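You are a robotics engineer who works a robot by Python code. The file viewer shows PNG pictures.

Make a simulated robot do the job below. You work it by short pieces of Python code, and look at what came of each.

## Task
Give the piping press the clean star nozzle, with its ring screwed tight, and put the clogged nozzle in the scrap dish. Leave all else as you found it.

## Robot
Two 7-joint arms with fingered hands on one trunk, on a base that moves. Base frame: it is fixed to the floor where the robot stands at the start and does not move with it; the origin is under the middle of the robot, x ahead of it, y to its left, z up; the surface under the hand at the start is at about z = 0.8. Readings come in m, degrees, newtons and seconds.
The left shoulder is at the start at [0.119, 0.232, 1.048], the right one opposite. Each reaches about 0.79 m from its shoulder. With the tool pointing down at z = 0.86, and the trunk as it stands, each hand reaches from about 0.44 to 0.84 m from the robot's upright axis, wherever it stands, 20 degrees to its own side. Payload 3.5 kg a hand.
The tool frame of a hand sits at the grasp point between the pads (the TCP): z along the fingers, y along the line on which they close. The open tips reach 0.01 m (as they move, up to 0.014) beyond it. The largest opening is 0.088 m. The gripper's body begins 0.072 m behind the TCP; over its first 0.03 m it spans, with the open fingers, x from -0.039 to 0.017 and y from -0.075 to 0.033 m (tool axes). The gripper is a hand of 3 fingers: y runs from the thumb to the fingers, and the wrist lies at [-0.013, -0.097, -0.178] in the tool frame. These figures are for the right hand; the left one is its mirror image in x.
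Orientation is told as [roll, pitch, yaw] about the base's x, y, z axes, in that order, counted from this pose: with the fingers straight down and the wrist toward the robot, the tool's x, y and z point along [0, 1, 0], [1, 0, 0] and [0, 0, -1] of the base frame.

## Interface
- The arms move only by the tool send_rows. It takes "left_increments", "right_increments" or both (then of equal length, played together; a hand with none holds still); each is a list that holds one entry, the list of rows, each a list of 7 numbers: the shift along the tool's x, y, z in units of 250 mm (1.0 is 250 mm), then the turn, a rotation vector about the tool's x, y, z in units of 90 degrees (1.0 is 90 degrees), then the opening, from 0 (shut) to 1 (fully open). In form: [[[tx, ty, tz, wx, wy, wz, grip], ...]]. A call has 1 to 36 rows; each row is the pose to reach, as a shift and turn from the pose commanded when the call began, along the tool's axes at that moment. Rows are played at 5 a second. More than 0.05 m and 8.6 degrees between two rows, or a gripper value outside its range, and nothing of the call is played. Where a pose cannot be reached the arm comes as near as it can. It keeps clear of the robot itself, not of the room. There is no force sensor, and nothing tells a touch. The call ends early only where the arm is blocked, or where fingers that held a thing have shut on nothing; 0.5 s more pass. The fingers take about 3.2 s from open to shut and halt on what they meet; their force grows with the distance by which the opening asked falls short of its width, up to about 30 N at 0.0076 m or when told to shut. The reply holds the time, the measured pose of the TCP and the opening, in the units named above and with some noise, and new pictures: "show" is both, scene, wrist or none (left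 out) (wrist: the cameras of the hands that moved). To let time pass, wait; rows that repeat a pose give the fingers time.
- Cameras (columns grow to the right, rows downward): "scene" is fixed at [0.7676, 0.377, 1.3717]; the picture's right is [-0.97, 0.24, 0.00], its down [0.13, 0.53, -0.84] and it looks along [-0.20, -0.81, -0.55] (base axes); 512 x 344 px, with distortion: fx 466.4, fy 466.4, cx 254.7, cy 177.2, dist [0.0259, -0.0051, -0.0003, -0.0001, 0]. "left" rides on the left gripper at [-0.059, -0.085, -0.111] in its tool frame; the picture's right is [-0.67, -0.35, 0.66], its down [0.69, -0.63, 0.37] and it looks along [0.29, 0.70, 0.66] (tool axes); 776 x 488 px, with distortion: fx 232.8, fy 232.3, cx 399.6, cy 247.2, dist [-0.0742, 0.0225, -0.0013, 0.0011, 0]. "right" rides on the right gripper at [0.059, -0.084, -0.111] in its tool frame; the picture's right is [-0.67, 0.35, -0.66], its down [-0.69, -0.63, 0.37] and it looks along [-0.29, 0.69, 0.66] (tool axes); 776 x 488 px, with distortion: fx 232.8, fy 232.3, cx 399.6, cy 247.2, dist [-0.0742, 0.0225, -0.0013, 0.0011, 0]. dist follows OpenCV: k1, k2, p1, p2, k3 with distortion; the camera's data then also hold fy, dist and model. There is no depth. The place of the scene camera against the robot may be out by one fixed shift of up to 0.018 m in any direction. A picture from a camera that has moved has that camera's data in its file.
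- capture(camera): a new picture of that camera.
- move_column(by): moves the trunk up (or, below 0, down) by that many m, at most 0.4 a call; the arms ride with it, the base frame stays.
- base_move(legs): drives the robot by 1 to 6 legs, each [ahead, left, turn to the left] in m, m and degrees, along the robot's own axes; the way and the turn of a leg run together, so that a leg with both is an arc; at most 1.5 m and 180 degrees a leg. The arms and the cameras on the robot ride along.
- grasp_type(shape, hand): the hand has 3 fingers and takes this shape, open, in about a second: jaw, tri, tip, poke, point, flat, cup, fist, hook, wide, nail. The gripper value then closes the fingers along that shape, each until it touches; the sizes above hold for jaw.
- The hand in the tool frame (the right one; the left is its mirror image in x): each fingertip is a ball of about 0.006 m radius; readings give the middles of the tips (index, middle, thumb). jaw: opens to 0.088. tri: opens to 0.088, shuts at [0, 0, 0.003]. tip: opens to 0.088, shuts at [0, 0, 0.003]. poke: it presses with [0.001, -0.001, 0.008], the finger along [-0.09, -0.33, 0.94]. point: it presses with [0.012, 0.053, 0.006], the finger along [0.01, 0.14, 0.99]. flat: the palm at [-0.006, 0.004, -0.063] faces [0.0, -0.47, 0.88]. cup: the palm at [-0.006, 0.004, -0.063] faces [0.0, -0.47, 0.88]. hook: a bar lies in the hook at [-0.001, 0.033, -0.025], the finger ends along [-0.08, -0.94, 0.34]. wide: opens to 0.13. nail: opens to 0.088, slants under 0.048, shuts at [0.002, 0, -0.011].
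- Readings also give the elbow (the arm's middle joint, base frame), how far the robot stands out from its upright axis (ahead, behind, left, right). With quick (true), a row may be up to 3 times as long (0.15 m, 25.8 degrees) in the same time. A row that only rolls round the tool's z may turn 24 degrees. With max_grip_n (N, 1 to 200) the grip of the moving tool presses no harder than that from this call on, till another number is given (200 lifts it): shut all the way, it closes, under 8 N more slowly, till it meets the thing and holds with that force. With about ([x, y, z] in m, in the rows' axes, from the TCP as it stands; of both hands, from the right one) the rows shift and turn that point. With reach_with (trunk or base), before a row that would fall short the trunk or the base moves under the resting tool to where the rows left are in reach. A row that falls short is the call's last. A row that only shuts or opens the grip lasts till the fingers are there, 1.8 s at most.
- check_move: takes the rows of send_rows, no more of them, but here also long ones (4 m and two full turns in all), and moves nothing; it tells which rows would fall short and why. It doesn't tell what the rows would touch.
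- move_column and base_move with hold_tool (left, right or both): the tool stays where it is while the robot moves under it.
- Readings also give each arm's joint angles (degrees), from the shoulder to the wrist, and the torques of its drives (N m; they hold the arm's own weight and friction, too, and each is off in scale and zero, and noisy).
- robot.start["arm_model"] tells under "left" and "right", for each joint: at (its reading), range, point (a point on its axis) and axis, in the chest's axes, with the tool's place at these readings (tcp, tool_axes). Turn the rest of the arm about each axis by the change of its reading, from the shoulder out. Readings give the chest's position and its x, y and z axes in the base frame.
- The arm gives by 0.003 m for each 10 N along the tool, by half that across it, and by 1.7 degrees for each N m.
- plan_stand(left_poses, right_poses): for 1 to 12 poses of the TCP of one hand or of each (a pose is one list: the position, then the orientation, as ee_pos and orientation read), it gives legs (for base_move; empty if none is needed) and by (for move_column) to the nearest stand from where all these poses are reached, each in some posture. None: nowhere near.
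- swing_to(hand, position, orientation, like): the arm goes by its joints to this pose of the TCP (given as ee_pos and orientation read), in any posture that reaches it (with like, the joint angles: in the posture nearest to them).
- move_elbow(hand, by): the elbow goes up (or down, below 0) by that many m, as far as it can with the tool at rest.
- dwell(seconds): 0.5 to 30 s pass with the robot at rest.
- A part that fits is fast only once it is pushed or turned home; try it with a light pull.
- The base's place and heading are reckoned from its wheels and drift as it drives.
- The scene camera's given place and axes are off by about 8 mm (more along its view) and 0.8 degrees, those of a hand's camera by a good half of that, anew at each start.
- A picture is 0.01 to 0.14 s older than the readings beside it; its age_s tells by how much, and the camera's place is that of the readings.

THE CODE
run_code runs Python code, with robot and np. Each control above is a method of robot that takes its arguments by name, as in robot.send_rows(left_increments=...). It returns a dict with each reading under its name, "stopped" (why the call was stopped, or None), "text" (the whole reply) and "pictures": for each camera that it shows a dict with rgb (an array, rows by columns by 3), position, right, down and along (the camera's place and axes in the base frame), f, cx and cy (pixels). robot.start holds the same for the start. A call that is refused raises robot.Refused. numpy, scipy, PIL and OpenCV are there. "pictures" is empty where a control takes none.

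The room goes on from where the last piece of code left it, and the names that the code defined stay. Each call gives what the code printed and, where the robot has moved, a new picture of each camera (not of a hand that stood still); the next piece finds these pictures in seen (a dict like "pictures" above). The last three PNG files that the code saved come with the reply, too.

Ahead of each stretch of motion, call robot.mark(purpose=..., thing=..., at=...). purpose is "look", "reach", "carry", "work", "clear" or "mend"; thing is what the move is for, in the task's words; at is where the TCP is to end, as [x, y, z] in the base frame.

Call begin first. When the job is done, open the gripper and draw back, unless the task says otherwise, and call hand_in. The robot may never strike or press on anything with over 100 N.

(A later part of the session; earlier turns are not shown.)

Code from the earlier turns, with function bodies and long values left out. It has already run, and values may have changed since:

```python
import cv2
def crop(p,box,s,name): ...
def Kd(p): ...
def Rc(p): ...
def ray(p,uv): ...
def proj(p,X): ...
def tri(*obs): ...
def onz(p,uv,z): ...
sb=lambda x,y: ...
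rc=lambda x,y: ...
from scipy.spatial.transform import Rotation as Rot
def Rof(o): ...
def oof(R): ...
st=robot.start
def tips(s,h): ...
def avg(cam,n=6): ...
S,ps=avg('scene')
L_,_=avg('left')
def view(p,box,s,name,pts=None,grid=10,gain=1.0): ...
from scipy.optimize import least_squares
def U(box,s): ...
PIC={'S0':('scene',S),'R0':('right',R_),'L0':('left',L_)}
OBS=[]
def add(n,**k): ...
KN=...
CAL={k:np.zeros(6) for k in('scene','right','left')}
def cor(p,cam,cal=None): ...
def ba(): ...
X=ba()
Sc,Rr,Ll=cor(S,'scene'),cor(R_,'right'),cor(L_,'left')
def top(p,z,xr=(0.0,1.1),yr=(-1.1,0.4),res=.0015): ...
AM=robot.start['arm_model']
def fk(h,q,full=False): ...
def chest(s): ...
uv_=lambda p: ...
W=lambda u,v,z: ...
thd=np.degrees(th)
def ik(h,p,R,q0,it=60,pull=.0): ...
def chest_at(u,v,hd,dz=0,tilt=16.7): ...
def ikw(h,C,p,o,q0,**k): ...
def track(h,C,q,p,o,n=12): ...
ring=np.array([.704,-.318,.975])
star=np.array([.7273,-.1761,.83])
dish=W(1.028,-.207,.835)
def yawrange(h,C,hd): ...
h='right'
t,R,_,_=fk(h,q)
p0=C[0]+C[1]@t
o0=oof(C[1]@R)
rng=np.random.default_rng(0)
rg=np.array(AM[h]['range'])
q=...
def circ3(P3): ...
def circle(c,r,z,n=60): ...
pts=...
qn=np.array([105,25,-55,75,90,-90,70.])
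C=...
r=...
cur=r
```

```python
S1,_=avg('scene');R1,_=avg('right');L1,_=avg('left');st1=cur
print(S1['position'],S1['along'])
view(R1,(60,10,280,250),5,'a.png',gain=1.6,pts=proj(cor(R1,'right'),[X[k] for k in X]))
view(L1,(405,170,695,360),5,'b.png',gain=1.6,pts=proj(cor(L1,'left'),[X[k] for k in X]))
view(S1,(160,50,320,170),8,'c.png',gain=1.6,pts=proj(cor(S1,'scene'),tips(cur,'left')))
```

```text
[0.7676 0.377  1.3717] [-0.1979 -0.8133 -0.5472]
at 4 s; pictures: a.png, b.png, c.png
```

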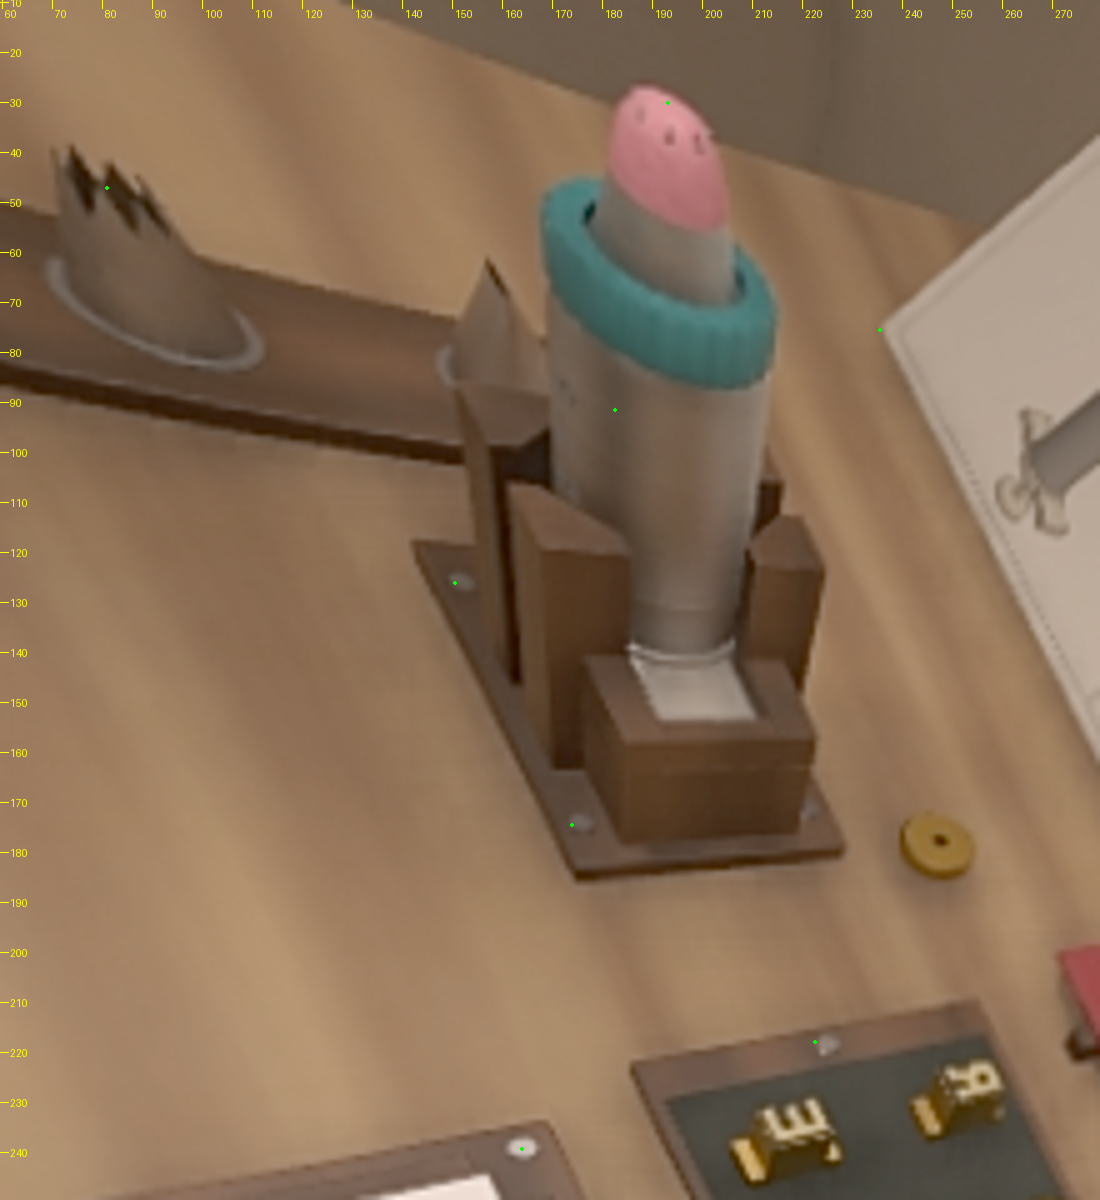

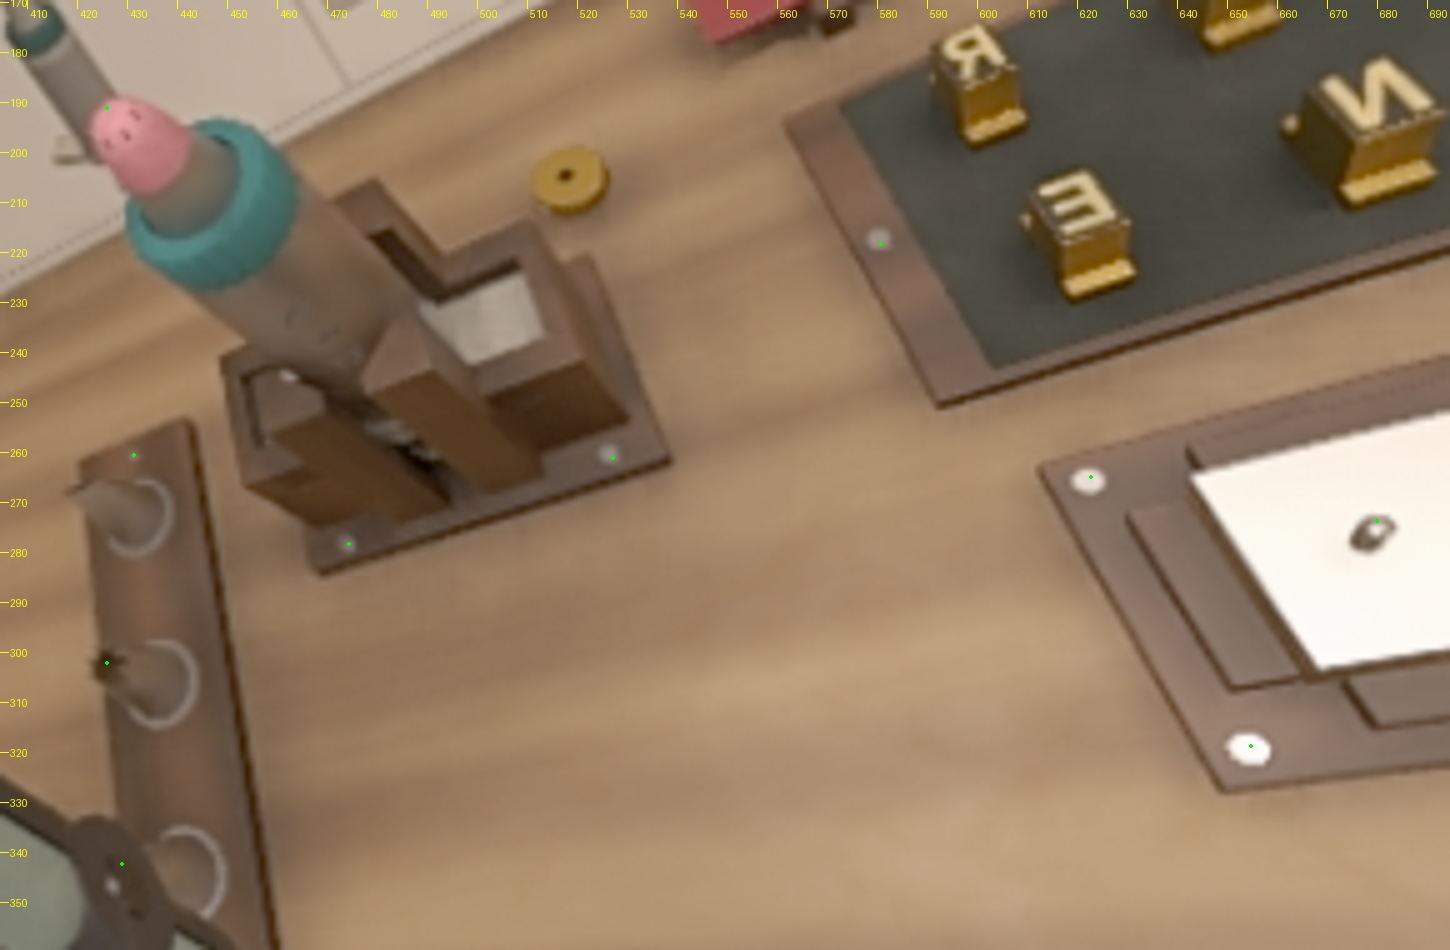

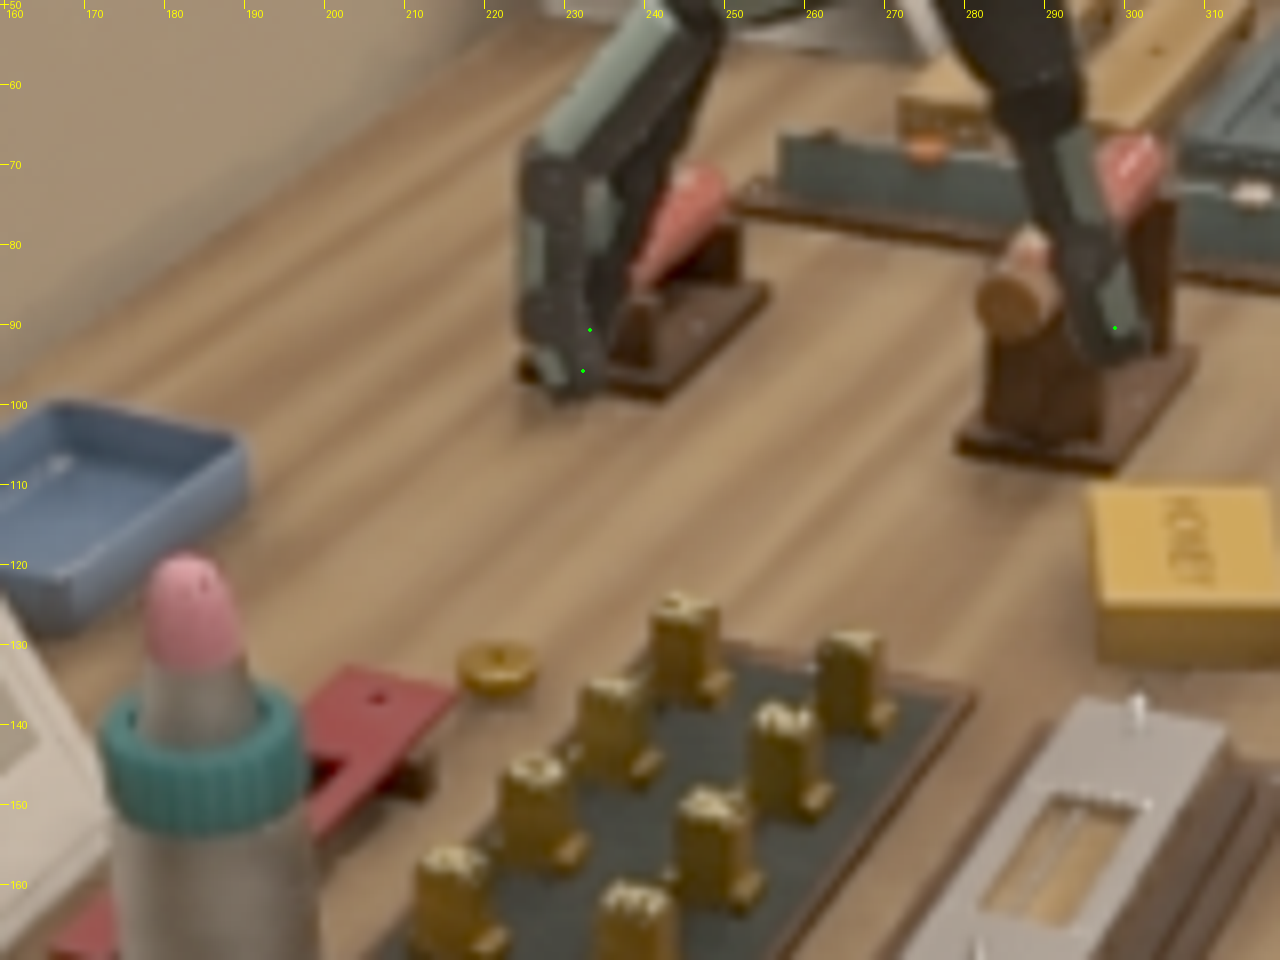

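```python
PIC.update({'R1':('right',R1),'L1':('left',L1)})
a=U((60,10),5);b=U((405,170),5)
add('ss1',R1=a(461,581),L1=b(348,543));add('ss2',R1=a(581,822),L1=b(609,454));add('ts1',R1=a(826,1044),L1=b(878,239))
add('hs2',R1=a(521,1147),L1=b(1087,480));add('hs1',L1=b(1249,748));add('rs2',L1=b(133,455));add('pin1',L1=b(1378,528))
add('nut2',R1=a(940,840),L1=b(566,175));add('cardbl',R1=a(884,327))
OBS=[o for o in OBS if o[0] not in('pink','stip')]
PP={}
def cor2(k,cal=None,pp=None):
    cam,p=PIC[k];e=(cal or CAL)[cam]+(pp or PP).get(k,np.zeros(6));return cor(p,cam,{cam:e})
def ba(show=True):
    names=sorted({o[0] for o in OBS});hp=[k for k in PIC if PIC[k][0]!='scene']
    X0=[tri(*[(cor2(p),uv) for n,p,uv in OBS if n==m])[0] for m in names];n0=18+6*len(hp)
    def un(x): return {k:x[6*i:6*i+6] for i,k in enumerate(CAL)},dict(zip(hp,x[18:n0].reshape(-1,6))),dict(zip(names,x[n0:].reshape(-1,3)))
    by={k:([n for n,p,uv in OBS if p==k],np.array([uv for n,p,uv in OBS if p==k])) for k in PIC}
    def f(x):
        cal,pp,X=un(x); cp={k:cor2(k,cal,pp) for k in PIC}
        r=[((proj(cp[k],[X[n] for n in ns])-uv)/.4).ravel() for k,(ns,uv) in by.items() if ns]
        r+=[(proj(cor(PIC[p][1],PIC[p][0],cal),Y)[0]-uv)/s for Y,p,uv,s in KN]
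        r+=[cal['scene']/.012,cal['right']/np.array([.003]*3+[.006]*3),cal['left']/np.array([.003]*3+[.006]*3)]
        r+=[pp[k]/np.array([.001]*3+[.002]*3)/(2 if k in('R0','L0') else 1) for k in hp]
        r+=[np.array([X['rs1'][2]-X['rs2'][2],X['ss1'][2]-X['ss2'][2],X['hs1'][2]-X['hs2'][2]])/.0003]
        return np.concatenate(r)
    s=least_squares(f,np.concatenate([np.ravel(list(CAL.values())),np.zeros(n0-18),np.ravel(X0)]),x_scale=.01,loss='soft_l1')
    cal,pp,X=un(s.x); CAL.update(cal);PP.update(pp); print(s.cost,{k:v.round(4) for k,v in cal.items()})
    if show:
        for k,v in X.items(): print(k,v.round(4))
    return X
X=ba()
def teal_outline(p,c,rad=45,s=4):
    u,v=np.round(c).astype(int);x0,y0=max(u-rad,0),max(v-rad,0)
    im=cv2.resize(p['rgb'][y0:v+rad,x0:u+rad].astype(np.float32),None,fx=s,fy=s,interpolation=cv2.INTER_CUBIC)
    m=((im[...,1]+im[...,2])/2-im[...,0]>0.08*im.mean(2)+2).astype(np.uint8)
    n,lab,stt,cen=cv2.connectedComponentsWithStats(m)
    cand=[i for i in range(1,n) if stt[i,4]>600];i=min(cand,key=lambda i:np.linalg.norm(cen[i]/s+[x0,y0]-c))
    ys,xs=np.nonzero(lab==i);return np.c_[(xs+.5)/s-.5+x0,(ys+.5)/s-.5+y0]
D=np.array([[np.cos(t),np.sin(t)] for t in np.linspace(0,2*np.pi,24,endpoint=False)])
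def fitring(cams,x0,fix=False):
    sup=[(teal_outline(p,proj(p,[x0[0],x0[1],x0[2]])[0])@D.T).max(0) for p in cams]
    def f(x):
        if fix:x=np.r_[x,x0[3:]]
        Pn=np.vstack([circle(x,x[3],x[2]-x[4]/2),circle(x,x[3],x[2]+x[4]/2)])
        return np.concatenate([(proj(p,Pn)@D.T).max(0)-s for p,s in zip(cams,sup)])
    s=least_squares(f,x0[:3] if fix else x0,x_scale=.001,loss='soft_l1',f_scale=.5);return s.x.round(4),np.std(s.fun).round(2)
cams=[cor2(k) for k in('S0','R0','R1','L1')]
rf,e=fitring(cams,[.704,-.318,.975,.02,.015]);print(rf,e)
Pn=np.vstack([circle(rf,rf[3],rf[2]-rf[4]/2,30),circle(rf,rf[3],rf[2]+rf[4]/2,30),[[rf[0],rf[1],z] for z in(1.0,1.01,1.02)]])
view(S,(160,110,210,165),14,'a.png',proj(cams[0],Pn),gain=1.6);view(R1,(155,15,230,100),10,'b.png',proj(cams[2],Pn),gain=1.6);view(L1,(410,180,480,240),12,'c.png',proj(cams[3],Pn),gain=1.6)
```

```text
17.250018352716502 {'scene': array([ 0.0076,  0.0098,  0.0006, -0.0048,  0.0087,  0.0023]), 'right': array([-0.0024, -0.0009, -0.0055,  0.002 , -0.0002, -0.0006]), 'left': array([ 0.0006, -0.0003,  0.003 , -0.0045, -0.0004, -0.0024])}
cardbl [ 0.9523 -0.2414  0.8069]
cc [ 0.6266 -0.0603  0.9099]
hs1 [ 0.4953 -0.3532  0.8097]
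hs2 [ 0.5505 -0.3931  0.8097]
nut [ 0.586  -0.6425  0.8138]
nut2 [ 0.7238 -0.4125  0.8145]
pin1 [ 0.5036 -0.3982  0.8463]
pin2 [ 0.4204 -0.5136  0.846 ]
rc1 [ 0.6261 -0.1353  0.8087]
rc2 [ 0.6586 -0.0912  0.8098]
rs1 [ 0.648  -0.1171  0.8108]
rs2 [ 0.8093 -0.2338  0.8108]
rtip [ 0.6725 -0.1346  0.8528]
ss1 [ 0.7047 -0.2617  0.8108]
ss2 [ 0.651  -0.3361  0.8108]
ts1 [ 0.628  -0.4319  0.8105]
[ 0.7044 -0.3179  0.972   0.0206  0.0145] 0.47
at 4 s; pictures: a.png, b.png, c.png
```

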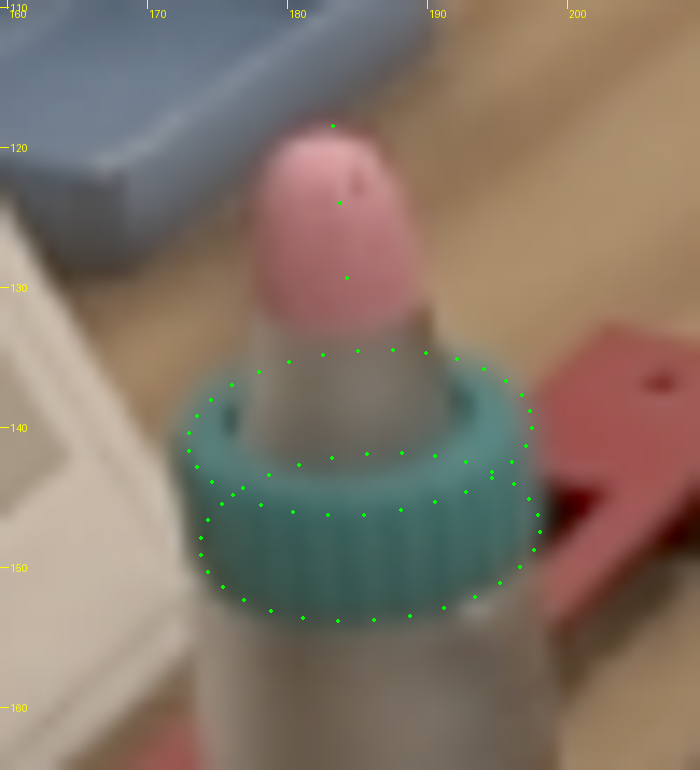

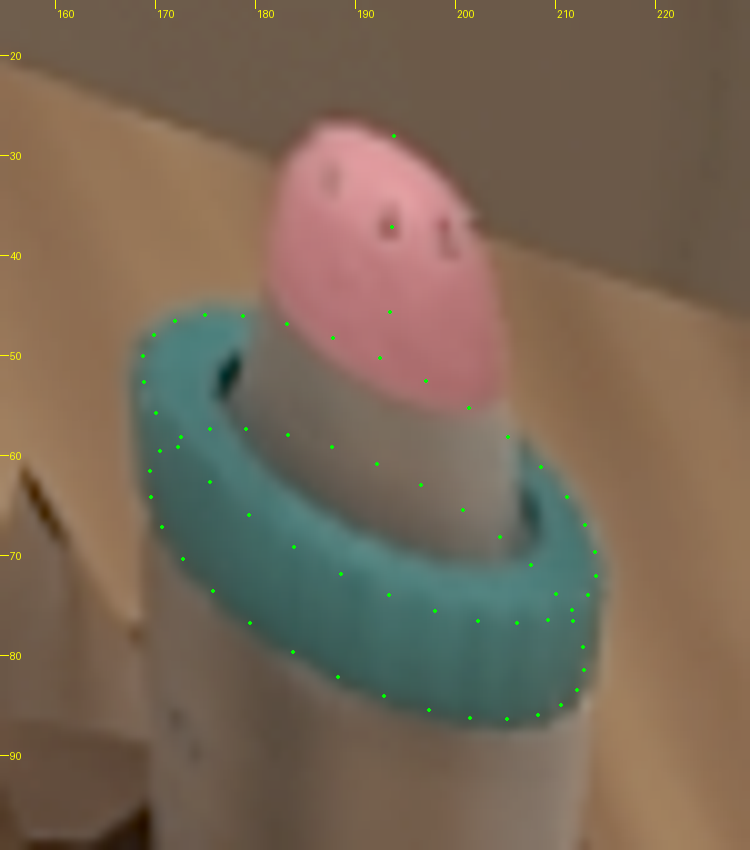

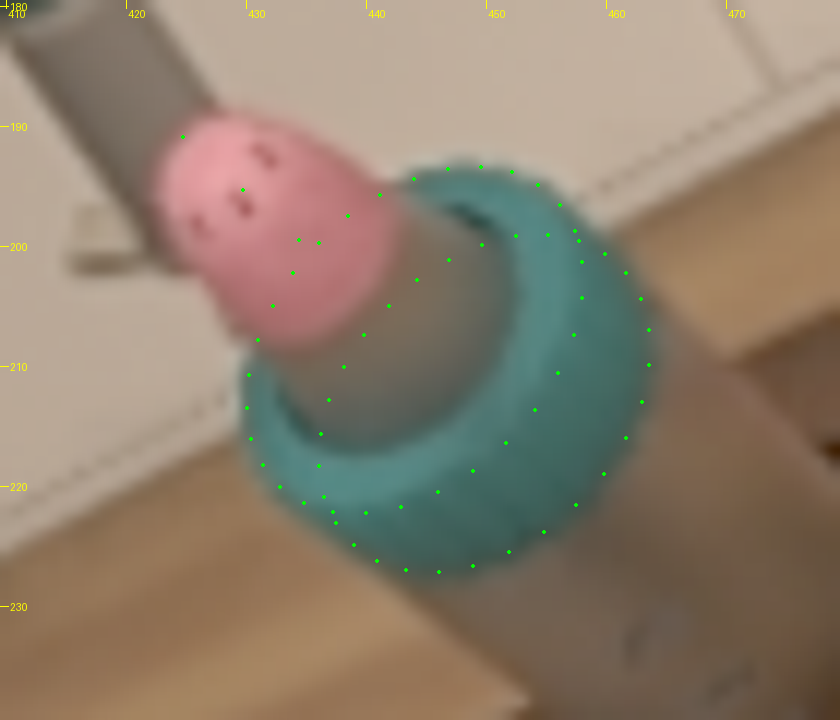

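```python
from scipy.spatial.transform import Slerp
from scipy.interpolate import PchipInterpolator
CMD={h:dict(p=np.array(cur[h+'_ee_pos']),R=Rof([0,0,cur[h+'_orientation'][2]]),g=1.0) for h in('left','right')}
LOG=[]
def rows_of(h,poses):
    c=CMD[h];return [[*(c['R'].T@(np.array(p)-c['p'])/.25),*(Rot.from_matrix(c['R'].T@R).as_rotvec()/(np.pi/2)),float(np.clip(g,0,1))] for p,R,g in poses]
def brief(r,hs=('left','right')):
    print('t',r['t'],'stopped',r['stopped'])
    for h in hs: print(h,r[h+'_ee_pos'],r[h+'_orientation'],'w',r[h+'_width'],'cmd',CMD[h]['p'].round(4),oof(CMD[h]['R']).round(1),'\n  tips',r[h+'_fingertips'],'\n  q',r[h+'_joint angles'],'tau',r[h+'_joint torques'],'elbow',r[h+'_elbow'])
    print('chest',r['chest position'],'base',r['robot x, y, heading'])
def play(left=None,right=None,quiet=False,**kw):
    global cur
    ps={h:v for h,v in(('left',left),('right',right)) if v}
    n=max(map(len,ps.values()));ps={h:v+[v[-1]]*(n-len(v)) for h,v in ps.items()}
    r=robot.send_rows(**{h+'_increments':[[[float(x) for x in row] for row in rows_of(h,v)]] for h,v in ps.items()},**kw)
    for h,v in ps.items():
        CMD[h]=dict(p=np.array(v[-1][0]),R=v[-1][1],g=v[-1][2])
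        if r['stopped']: CMD[h].update(p=np.array(r[h+'_ee_pos']),R=Rof(r[h+'_orientation']))
    cur=r;LOG.append(r)
    if r['stopped']:print(r['text'])
    elif not quiet: brief(r,ps)
    return r
def check(**ps):
    r=robot.check_move(**{h+'_increments':[[[float(x) for x in row] for row in rows_of(h,v)]] for h,v in ps.items()});print(r['text']);return r
def path(h,wps,step=.03,ang=8,start=None,n=None):
    # smooth path through waypoints (pos, rpy, opening)
    c=start or (CMD[h]['p'],oof(CMD[h]['R']),CMD[h]['g'])
    A=np.array([np.r_[w[0],w[1],w[2]] for w in[c]+wps],float)
    d=np.maximum(np.maximum(np.linalg.norm(np.diff(A[:,:3],axis=0),axis=1)/step,np.linalg.norm(np.diff(A[:,3:6],axis=0),axis=1)/ang),np.abs(np.diff(A[:,6]))*14)
    d=np.maximum(d,1.0);t=np.r_[0,np.cumsum(d)];f=PchipInterpolator(t,A)
    N=n or int(np.ceil(t[-1]))
    while True:
        B=f(np.linspace(0,t[-1],N+1))
        if np.linalg.norm(np.diff(B[:,:3],axis=0),axis=1).max()<.048 and np.linalg.norm(np.diff(B[:,3:6],axis=0),axis=1).max()<max(8.4,ang*1.01):break
        N+=1
    return [(b[:3],Rof(b[3:6]),b[6]) for b in B[1:]]
G=lambda w:w/.088
ring=np.array([.7046,-.3179,.972])
y0=-140
ap=path('left',[([.7046,-.3179,1.045],[0,0,y0+15],G(.075)),([.7046,-.3179,.985],[0,0,y0],G(.066))],step=.025)
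print(len(ap))
check(left=ap+[(ring+[0,0,.004],Rof([0,0,y]),.5) for y in range(y0,61,20)])
C=chest(cur);q=np.array(cur['left_joint angles'])
for p,R,g in ap+[(ring+[0,0,.004],Rof([0,0,y]),.5) for y in range(y0,61,20)]:
    q,e=ikw('left',C,p,oof(R),q,pull=.2);print(oof(R).round()[2],q.round(),round(e,4),(C[0]+C[1]@fk('left',q)[2][3]).round(2))
```

```text
19
left hand would fall short: row 19, 20 (row 19: the arm is stretched; short by 0.026 m and 5.0 degrees; another posture of the arm reaches the last pose; with reach_with the robot looks for a place from which the rows are in reach)
left fingertips at the last pose, as now bent (base frame): [[0.732, -0.277, 0.974], [0.721, -0.269, 0.973], [0.678, -0.36, 0.975]]
-20.0 [115.  53. -86. 119.  99. -88. 114.] 0.0 [0.53 0.07 1.31]
-28.0 [110.  53. -82. 116.  97. -84. 101.] 0.0 [0.54 0.08 1.29]
-36.0 [106.  53. -78. 112.  97. -80.  88.] 0.0 [0.54 0.09 1.27]
-44.0 [103.  52. -75. 108.  97. -76.  75.] 0.0 [0.54 0.09 1.26]
-51.0 [100.  51. -72. 104. 100. -74.  61.] 0.0 [0.55 0.08 1.24]
-58.0 [ 97.  50. -69.  99. 103. -72.  48.] 0.0 [0.55 0.08 1.23]
-66.0 [ 94.  47. -66.  94. 107. -73.  36.] 0.0 [0.56 0.07 1.22]
-73.0 [ 92.  45. -63.  89. 112. -74.  25.] 0.0 [0.56 0.06 1.2 ]
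-79.0 [ 90.  42. -59.  83. 116. -78.  14.] 0.0 [0.56 0.05 1.19]
-86.0 [ 89.  38. -55.  77. 120. -82.   5.] 0.0 [0.56 0.04 1.18]
-93.0 [ 88.  35. -52.  71. 123. -88.  -3.] 0.0 [0.56 0.02 1.17]
-99.0 [ 87.  31. -48.  65. 126. -94.  -9.] 0.0 [0.56 0.   1.16]
-105.0 [  87.   27.  -44.   58.  128. -101.  -16.] 0.0 [ 0.56 -0.02  1.16]
-112.0 [  88.   23.  -40.   51.  130. -108.  -21.] 0.0 [ 0.56 -0.03  1.15]
-118.0 [  89.   19.  -37.   44.  130. -115.  -27.] 0.0 [ 0.55 -0.05  1.16]
-124.0 [  91.   15.  -33.   36.  131. -121.  -32.] 0.0 [ 0.55 -0.07  1.16]
-129.0 [  93.   11.  -29.   26.  129. -126.  -39.] 0.0 [ 0.54 -0.1   1.17]
-135.0 [ 100.    5.   -4.    5.  103. -127.  -56.] 0.0042 [ 0.52 -0.13  1.2 ]
-140.0 [  97.    3.   18.    5.   78. -127.  -62.] 0.0177 [ 0.53 -0.12  1.19]
-140.0 [  96.    3.   29.    5.   66. -126.  -63.] 0.0189 [ 0.53 -0.11  1.18]
-120.0 [  82.   -7.   32.   41.   73. -142.  -32.] 0.0 [ 0.5  -0.13  1.09]
-100.0 [  72.  -10.   22.   60.   72. -136.  -15.] 0.0 [ 0.49 -0.13  1.05]
-80.0 [  64.   -8.   10.   73.   67. -125.    1.] 0.0 [ 0.48 -0.11  1.01]
-60.0 [  59.   -4.   -1.   81.   59. -117.   20.] 0.0 [ 0.47 -0.09  0.99]
-40.0 [  57.   -3.   -9.   86.   49. -116.   42.] 0.0 [ 0.47 -0.09  0.99]
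-20.0 [  58.   -4.  -13.   86.   40. -121.   65.] 0.0 [ 0.47 -0.1   0.99]
0.0 [  60.   -9.  -14.   81.   31. -129.   86.] 0.0 [ 0.46 -0.12  1.  ]
20.0 [  64.  -15.   -9.   73.   22. -137.  105.] 0.0 [ 0.45 -0.15  1.01]
40.0 [  71.  -18.   -4.   60.   23. -147.  131.] 0.0 [ 0.45 -0.17  1.04]
60.0 [  82.  -20.    8.   41.   22. -153.  156.] 0.0 [ 0.45 -0.19  1.09]
at 4 s; pictures: scene
```

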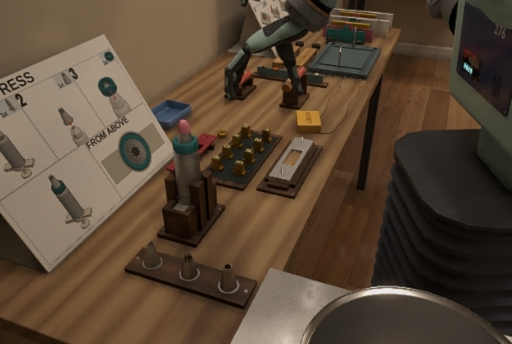

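```python
y0=-110
ap=path('left',[([.7046,-.3179,1.042],[0,0,y0+12],G(.075)),([.7046,-.3179,.985],[0,0,y0],G(.066))],step=.025)
print(len(ap))
seq=ap+[(ring+[0,0,.004],Rof([0,0,y]),.5) for y in range(y0,71,20)]
check(left=seq)
q=np.array(cur['left_joint angles'])
for p,R,g in seq:
    q,e=ikw('left',C,p,oof(R),q,pull=.2);print(p.round(3),oof(R).round()[2],q.round(),round(e,4),(C[0]+C[1]@fk('left',q)[2][3]).round(2))
```

```text
16
every row is in reach
left fingertips at the last pose, as now bent (base frame): [[0.725, -0.273, 0.974], [0.712, -0.267, 0.973], [0.686, -0.364, 0.975]]
[ 0.601 -0.255  1.086] -20.0 [115.  52. -86. 118.  99. -88. 113.] 0.0 [0.53 0.07 1.31]
[ 0.616 -0.265  1.085] -28.0 [110.  52. -82. 114.  97. -84. 100.] 0.0 [0.54 0.08 1.29]
[ 0.63  -0.273  1.084] -36.0 [106.  52. -78. 110.  96. -80.  87.] 0.0 [0.54 0.08 1.27]
[ 0.643 -0.281  1.082] -43.0 [102.  51. -75. 106.  97. -76.  74.] 0.0 [0.55 0.08 1.26]
[ 0.655 -0.288  1.08 ] -50.0 [ 99.  49. -72. 101.  99. -74.  61.] 0.0 [0.55 0.08 1.24]
[ 0.666 -0.295  1.077] -57.0 [ 97.  48. -69.  96. 102. -72.  49.] 0.0 [0.55 0.07 1.23]
[ 0.676 -0.301  1.074] -63.0 [ 94.  45. -66.  91. 106. -73.  37.] 0.0 [0.56 0.06 1.21]
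[ 0.684 -0.306  1.07 ] -69.0 [ 92.  43. -63.  86. 109. -74.  26.] 0.0 [0.56 0.05 1.2 ]
[ 0.691 -0.31   1.066] -75.0 [ 90.  40. -60.  81. 113. -76.  17.] 0.0 [0.56 0.04 1.19]
[ 0.697 -0.313  1.061] -81.0 [ 89.  37. -57.  76. 116. -80.   9.] 0.0 [0.56 0.03 1.17]
[ 0.701 -0.316  1.056] -87.0 [ 87.  34. -53.  71. 118. -84.   1.] 0.0 [0.56 0.02 1.16]
[ 0.703 -0.317  1.05 ] -92.0 [ 86.  31. -50.  66. 120. -88.  -5.] 0.0 [0.56 0.01 1.15]
[ 0.705 -0.318  1.043] -97.0 [ 85.  28. -47.  62. 122. -93. -10.] 0.0 [ 0.56 -0.    1.15]
[ 0.705 -0.318  1.032] -102.0 [ 84.  26. -44.  59. 122. -97. -15.] 0.0 [ 0.56 -0.01  1.14]
[ 0.705 -0.318  1.01 ] -106.0 [  82.   23.  -41.   56.  121. -100.  -21.] 0.0 [ 0.55 -0.02  1.12]
[ 0.705 -0.318  0.985] -110.0 [  80.   20.  -39.   52.  120. -102.  -26.] 0.0 [ 0.55 -0.03  1.11]
[ 0.705 -0.318  0.976] -110.0 [  79.   19.  -37.   52.  118. -102.  -27.] 0.0 [ 0.55 -0.03  1.1 ]
[ 0.705 -0.318  0.976] -90.0 [ 74.  24. -40.  67. 105. -90.  -6.] 0.0 [ 0.55 -0.    1.08]
[ 0.705 -0.318  0.976] -70.0 [ 72.  28. -44.  78.  91. -83.  20.] 0.0 [0.55 0.02 1.08]
[ 0.705 -0.318  0.976] -50.0 [ 73.  30. -49.  85.  79. -85.  49.] 0.0 [0.55 0.02 1.09]
[ 0.705 -0.318  0.976] -30.0 [ 76.  28. -53.  87.  73. -95.  78.] 0.0 [0.55 0.01 1.09]
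[ 0.705 -0.318  0.976] -10.0 [  79.   25.  -57.   85.   74. -109.  105.] 0.0 [ 0.55 -0.01  1.1 ]
[ 0.705 -0.318  0.976] 10.0 [  84.   20.  -61.   79.   81. -123.  131.] 0.0 [ 0.55 -0.04  1.12]
[ 0.705 -0.318  0.976] 30.0 [  91.   16.  -68.   68.   95. -132.  154.] 0.0 [ 0.54 -0.08  1.15]
[ 0.705 -0.318  0.976] 50.0 [ 105.   11.  -91.   53.  118. -124.  167.] 0.0 [ 0.53 -0.12  1.2 ]
[ 0.705 -0.318  0.976] 70.0 [ 111.   -4. -119.   26.  152. -123.  169.] 0.0 [ 0.48 -0.18  1.2 ]
at 4 s; pictures: scene
```

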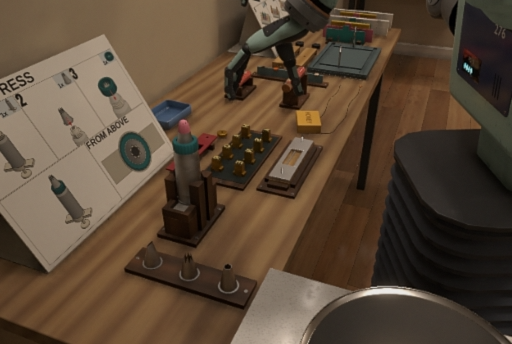

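```python
robot.mark(purpose='reach',thing='ring of the piping press',at=[.7046,-.3179,.976])
r=play(left=ap)
L2,_=avg('left');S2,_=avg('scene');R2,_=avg('right')
Pn=np.vstack([circle(ring,.0212,.964,30),circle(ring,.0212,.980,30),tips(cur,'left')])
view(S2,(120,50,260,180),7,'a.png',proj(cor(S2,'scene'),Pn),gain=1.6);view(R2,(120,0,280,120),7,'b.png',proj(cor(R2,'right'),Pn),gain=1.6);view(L2,(300,200,560,400),5,'c.png',proj(cor(L2,'left'),np.vstack([Pn,list(X.values())])),gain=1.6)
```

```text
t 8.8 stopped None
left [0.7043, -0.3175, 0.9848] [0.1, 0.0, -110.2] w 0.0653 cmd [ 0.7046 -0.3179  0.985 ] [   0.    0. -110.] 
  tips [[-0.0049, 0.0394, 0.0023], [0.0089, 0.039, 0.0028], [-0.0003, -0.0407, 0.0025]] 
  q [85.7, 27.5, -58.3, 55.3, 133.3, -89.0, -31.7] tau [11.47, 5.68, 3.07, 1.22, 0.38, 0.25, -0.14] elbow [0.5588, -0.0125, 1.1448]
chest [0.1528, -0.1946, 1.1654] base [0.1463, -0.1906, -12.3]
at 9 s; pictures: scene, left, a.png, b.png, c.png
```

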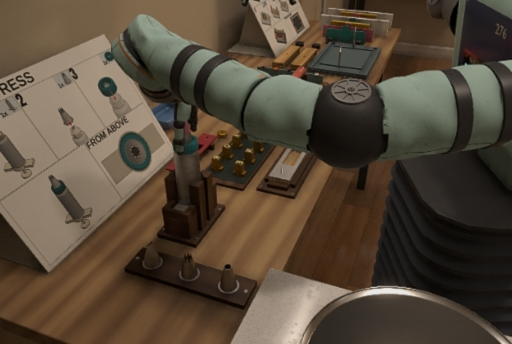

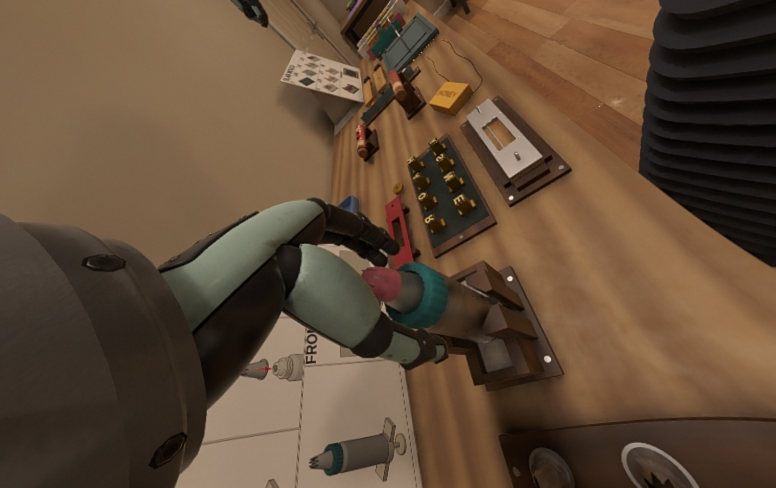

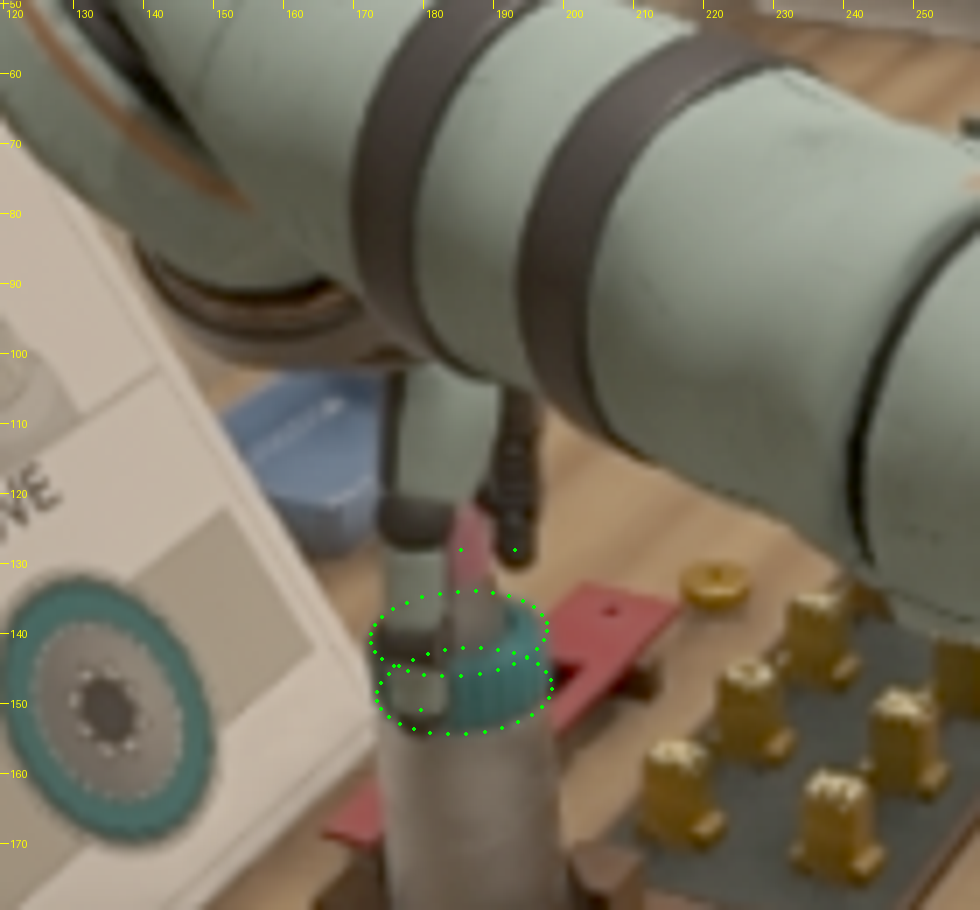

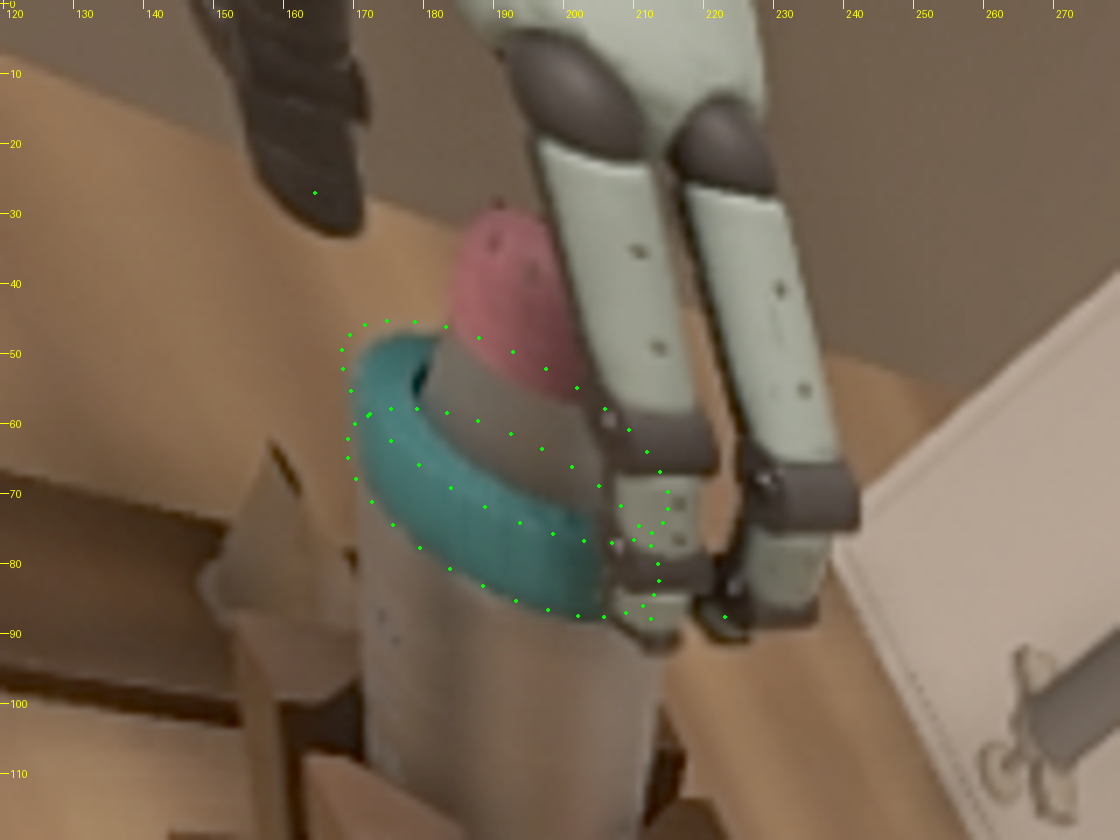

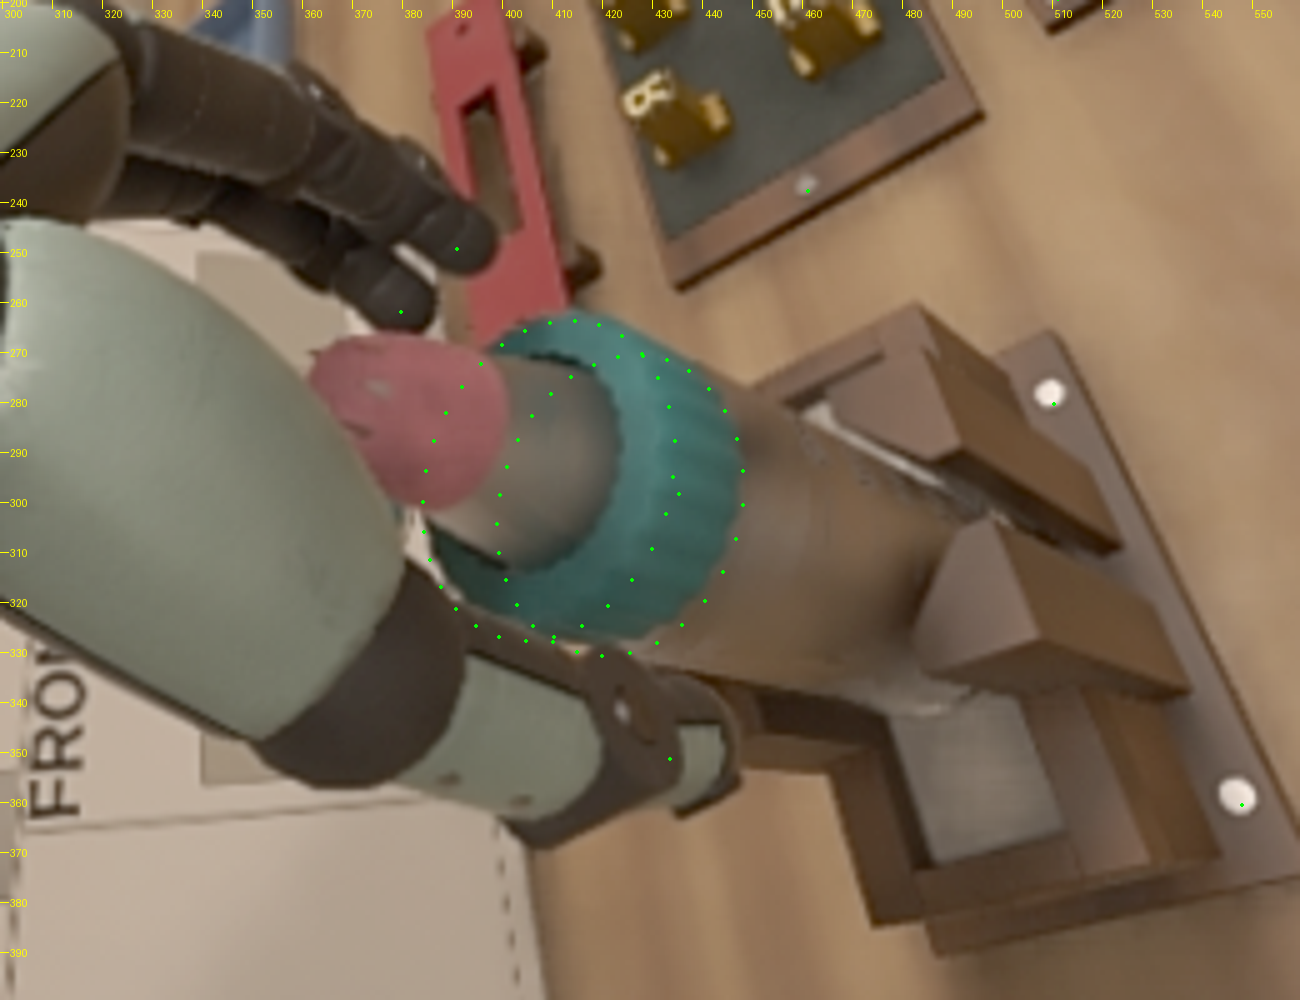

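```python
def blob(p,uv,rad=7,dark=False):
    for it in range(3):
        u,v=np.round(uv).astype(int)
        if u<rad or v<rad or u>=p['rgb'].shape[1]-rad or v>=p['rgb'].shape[0]-rad:return None
        g=p['rgb'][v-rad:v+rad+1,u-rad:u+rad+1,2].astype(float)
        if dark:g=-g
        c0=g[rad-2:rad+3,rad-2:rad+3].max();bg=np.percentile(g,35)
        w=np.clip(g-(bg+.5*(c0-bg)),0,None);yy,xx=np.mgrid[-rad:rad+1,-rad:rad+1]
        n,lab=cv2.connectedComponents((w>0).astype(np.uint8));i=np.unravel_index(np.argmax(g[rad-2:rad+3,rad-2:rad+3]),(5,5));w=w*(lab==lab[i[0]+rad-2,i[1]+rad-2])
        uv=np.array([u+(w*xx).sum()/w.sum(),v+(w*yy).sum()/w.sum()])
    return uv
PIC['L2']=('left',L2)
for k in('ss1','ss2','ts1','hs1','hs2','rs2'):
    u0=proj(cor2('L2'),X[k])[0];u1=blob(L2,u0,5 if k in('ts1','hs1','hs2') else 7);print(k,u0.round(1),u1.round(1))
    if np.linalg.norm(u1-u0)<3.5:add(k,L2=u1)
X=ba(False)
print(fitring([cor2(k) for k in('S0','R0','R1','L1','L2')],[.704,-.318,.972,.021,.015]))
print(fitring([cor(L1,'left'),cor(L2,'left')],[.704,-.318,.972,.021,.015]),PP)
Rt=Rof(st1['left_orientation']);pt=np.array(st1['left_ee_pos'])
grid=[pt+Rt@[0,y,z] for y in np.arange(-.06,.061,.01) for z in np.arange(-.08,.011,.01)]
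view(S1,(210,0,350,110),9,'a.png',proj(cor2('S0'),grid),gain=1.8)
print(proj(cor2('S0'),pt))
```

```text
ss1 [547.8 360.5] [547.4 358.5]
ss2 [510.3 280.4] [509.6 278.2]
ts1 [461.2 237.8] [460.8 236.5]
hs1 [561.3 168.6] [560.7 166.9]
hs2 [511.1 199.1] [510.6 197.5]
rs2 [516.4 473.9] [515.7 471.4]
18.29186756300685 {'scene': array([ 0.0075,  0.0102,  0.0021, -0.0033,  0.0099,  0.0031]), 'right': array([-0.0025, -0.0009, -0.0064,  0.0015, -0.0003, -0.0005]), 'left': array([ 0.0006, -0.0002,  0.0024, -0.0044,  0.0003, -0.0019])}
(array([ 0.7033, -0.3176,  0.9723,  0.0206,  0.014 ]), np.float64(0.79))
(array([ 0.7029, -0.3176,  0.9725,  0.0206,  0.0136]), np.float64(0.86)) {'R0': array([-3.52023990e-05,  4.11494678e-04, -1.04057117e-03, -9.29512644e-05,
        1.49384592e-03,  1.88737504e-03]), 'L0': array([-0.00090067,  0.00061282,  0.00015724, -0.00068642,  0.00010806,
       -0.00124536]), 'R1': array([-1.92724219e-04,  1.05491027e-04, -6.81116688e-05, -5.11237088e-05,
       -3.76708929e-04, -4.66755470e-04]), 'L1': array([ 5.43597637e-06, -2.33975171e-04, -3.78382226e-06, -5.72450223e-05,
       -1.35373082e-04, -9.59963874e-05]), 'L2': array([ 0.00033434,  0.0004744 ,  0.00018069, -0.0004496 ,  0.00018281,
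        0.00017436])}
[[265.33252326  91.40691617]]
at 9 s; pictures: a.png
```

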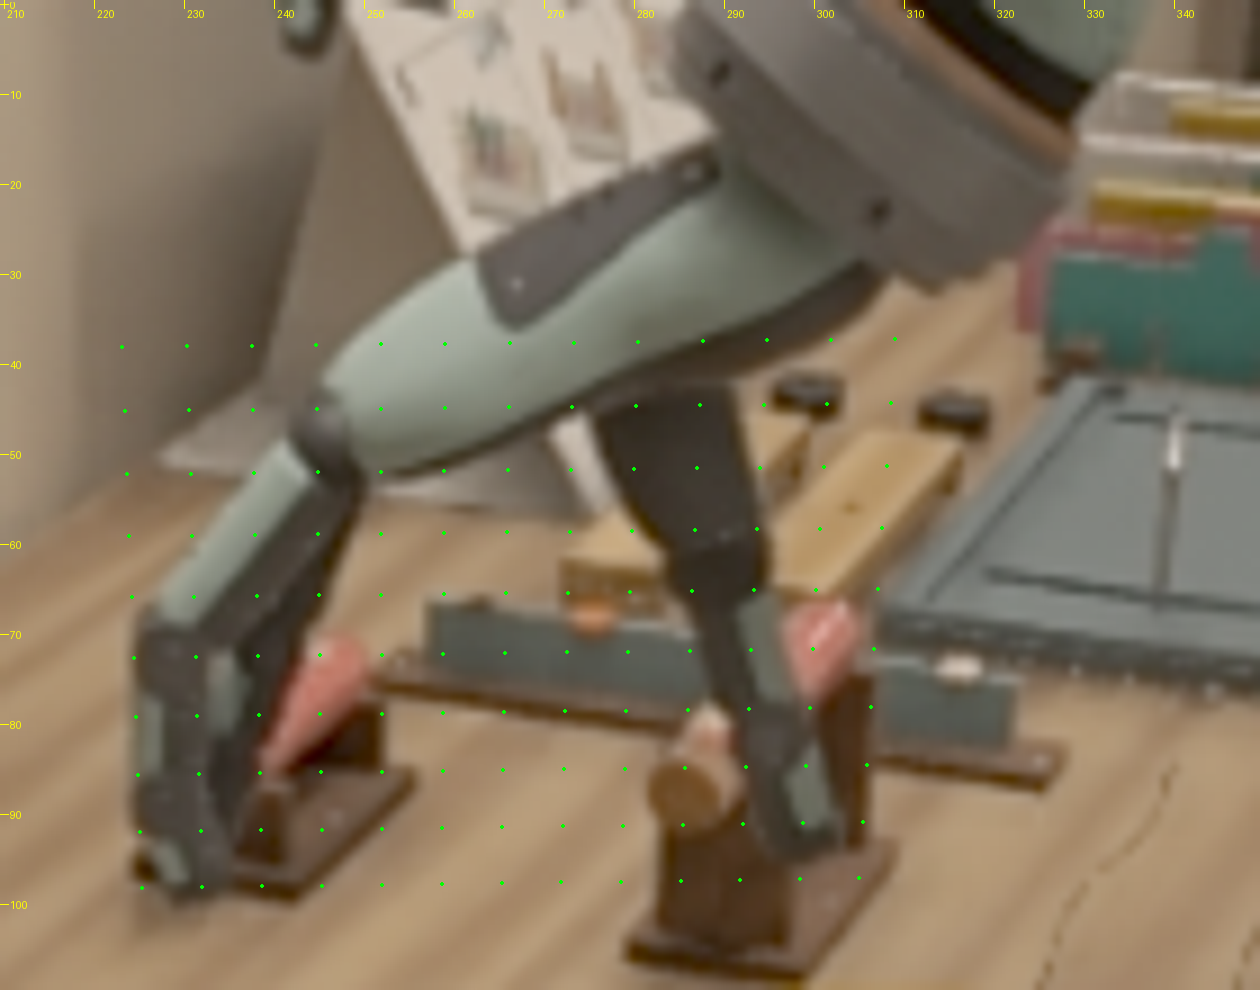

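```python
def ring_in_view(p,x0,r=.0206,hh=.0145,dirs=(-90,80),z=None):
    pts=teal_outline(p,proj(p,x0)[0],rad=55)
    an=np.radians(np.linspace(*dirs,18));Dd=np.c_[np.cos(an),np.sin(an)];s=(pts@Dd.T).max(0)
    def f(x):
        Pn=np.vstack([circle(x,r,x0[2]-hh/2),circle(x,r,x0[2]+hh/2)]);return (proj(p,Pn)@Dd.T).max(0)-s
    o=least_squares(f,x0[:2],x_scale=.001);return o.x.round(4),o.fun.std().round(2),o.fun.mean().round(2)
print(ring_in_view(cor(L2,'left'),ring),ring_in_view(cor2('L2'),ring))
print(fitring([cor2(k) for k in('S0','R0','R1','L1')],[.704,-.318,.972,.021,.015]))
Pn=np.vstack([circle(ring,.021,.9645,30),circle(ring,.021,.9795,30),tips(cur,'left')])
view(L2,(350,230,470,370),8,'c.png',proj(cor(L2,'left'),Pn),gain=1.6)
```

```text
(array([ 0.7031, -0.3181]), np.float64(0.25), np.float64(-0.05)) (array([ 0.7034, -0.3175]), np.float64(0.23), np.float64(-0.03))
(array([ 0.7032, -0.3179,  0.9728,  0.0206,  0.0144]), np.float64(0.47))
at 9 s; pictures: c.png
```

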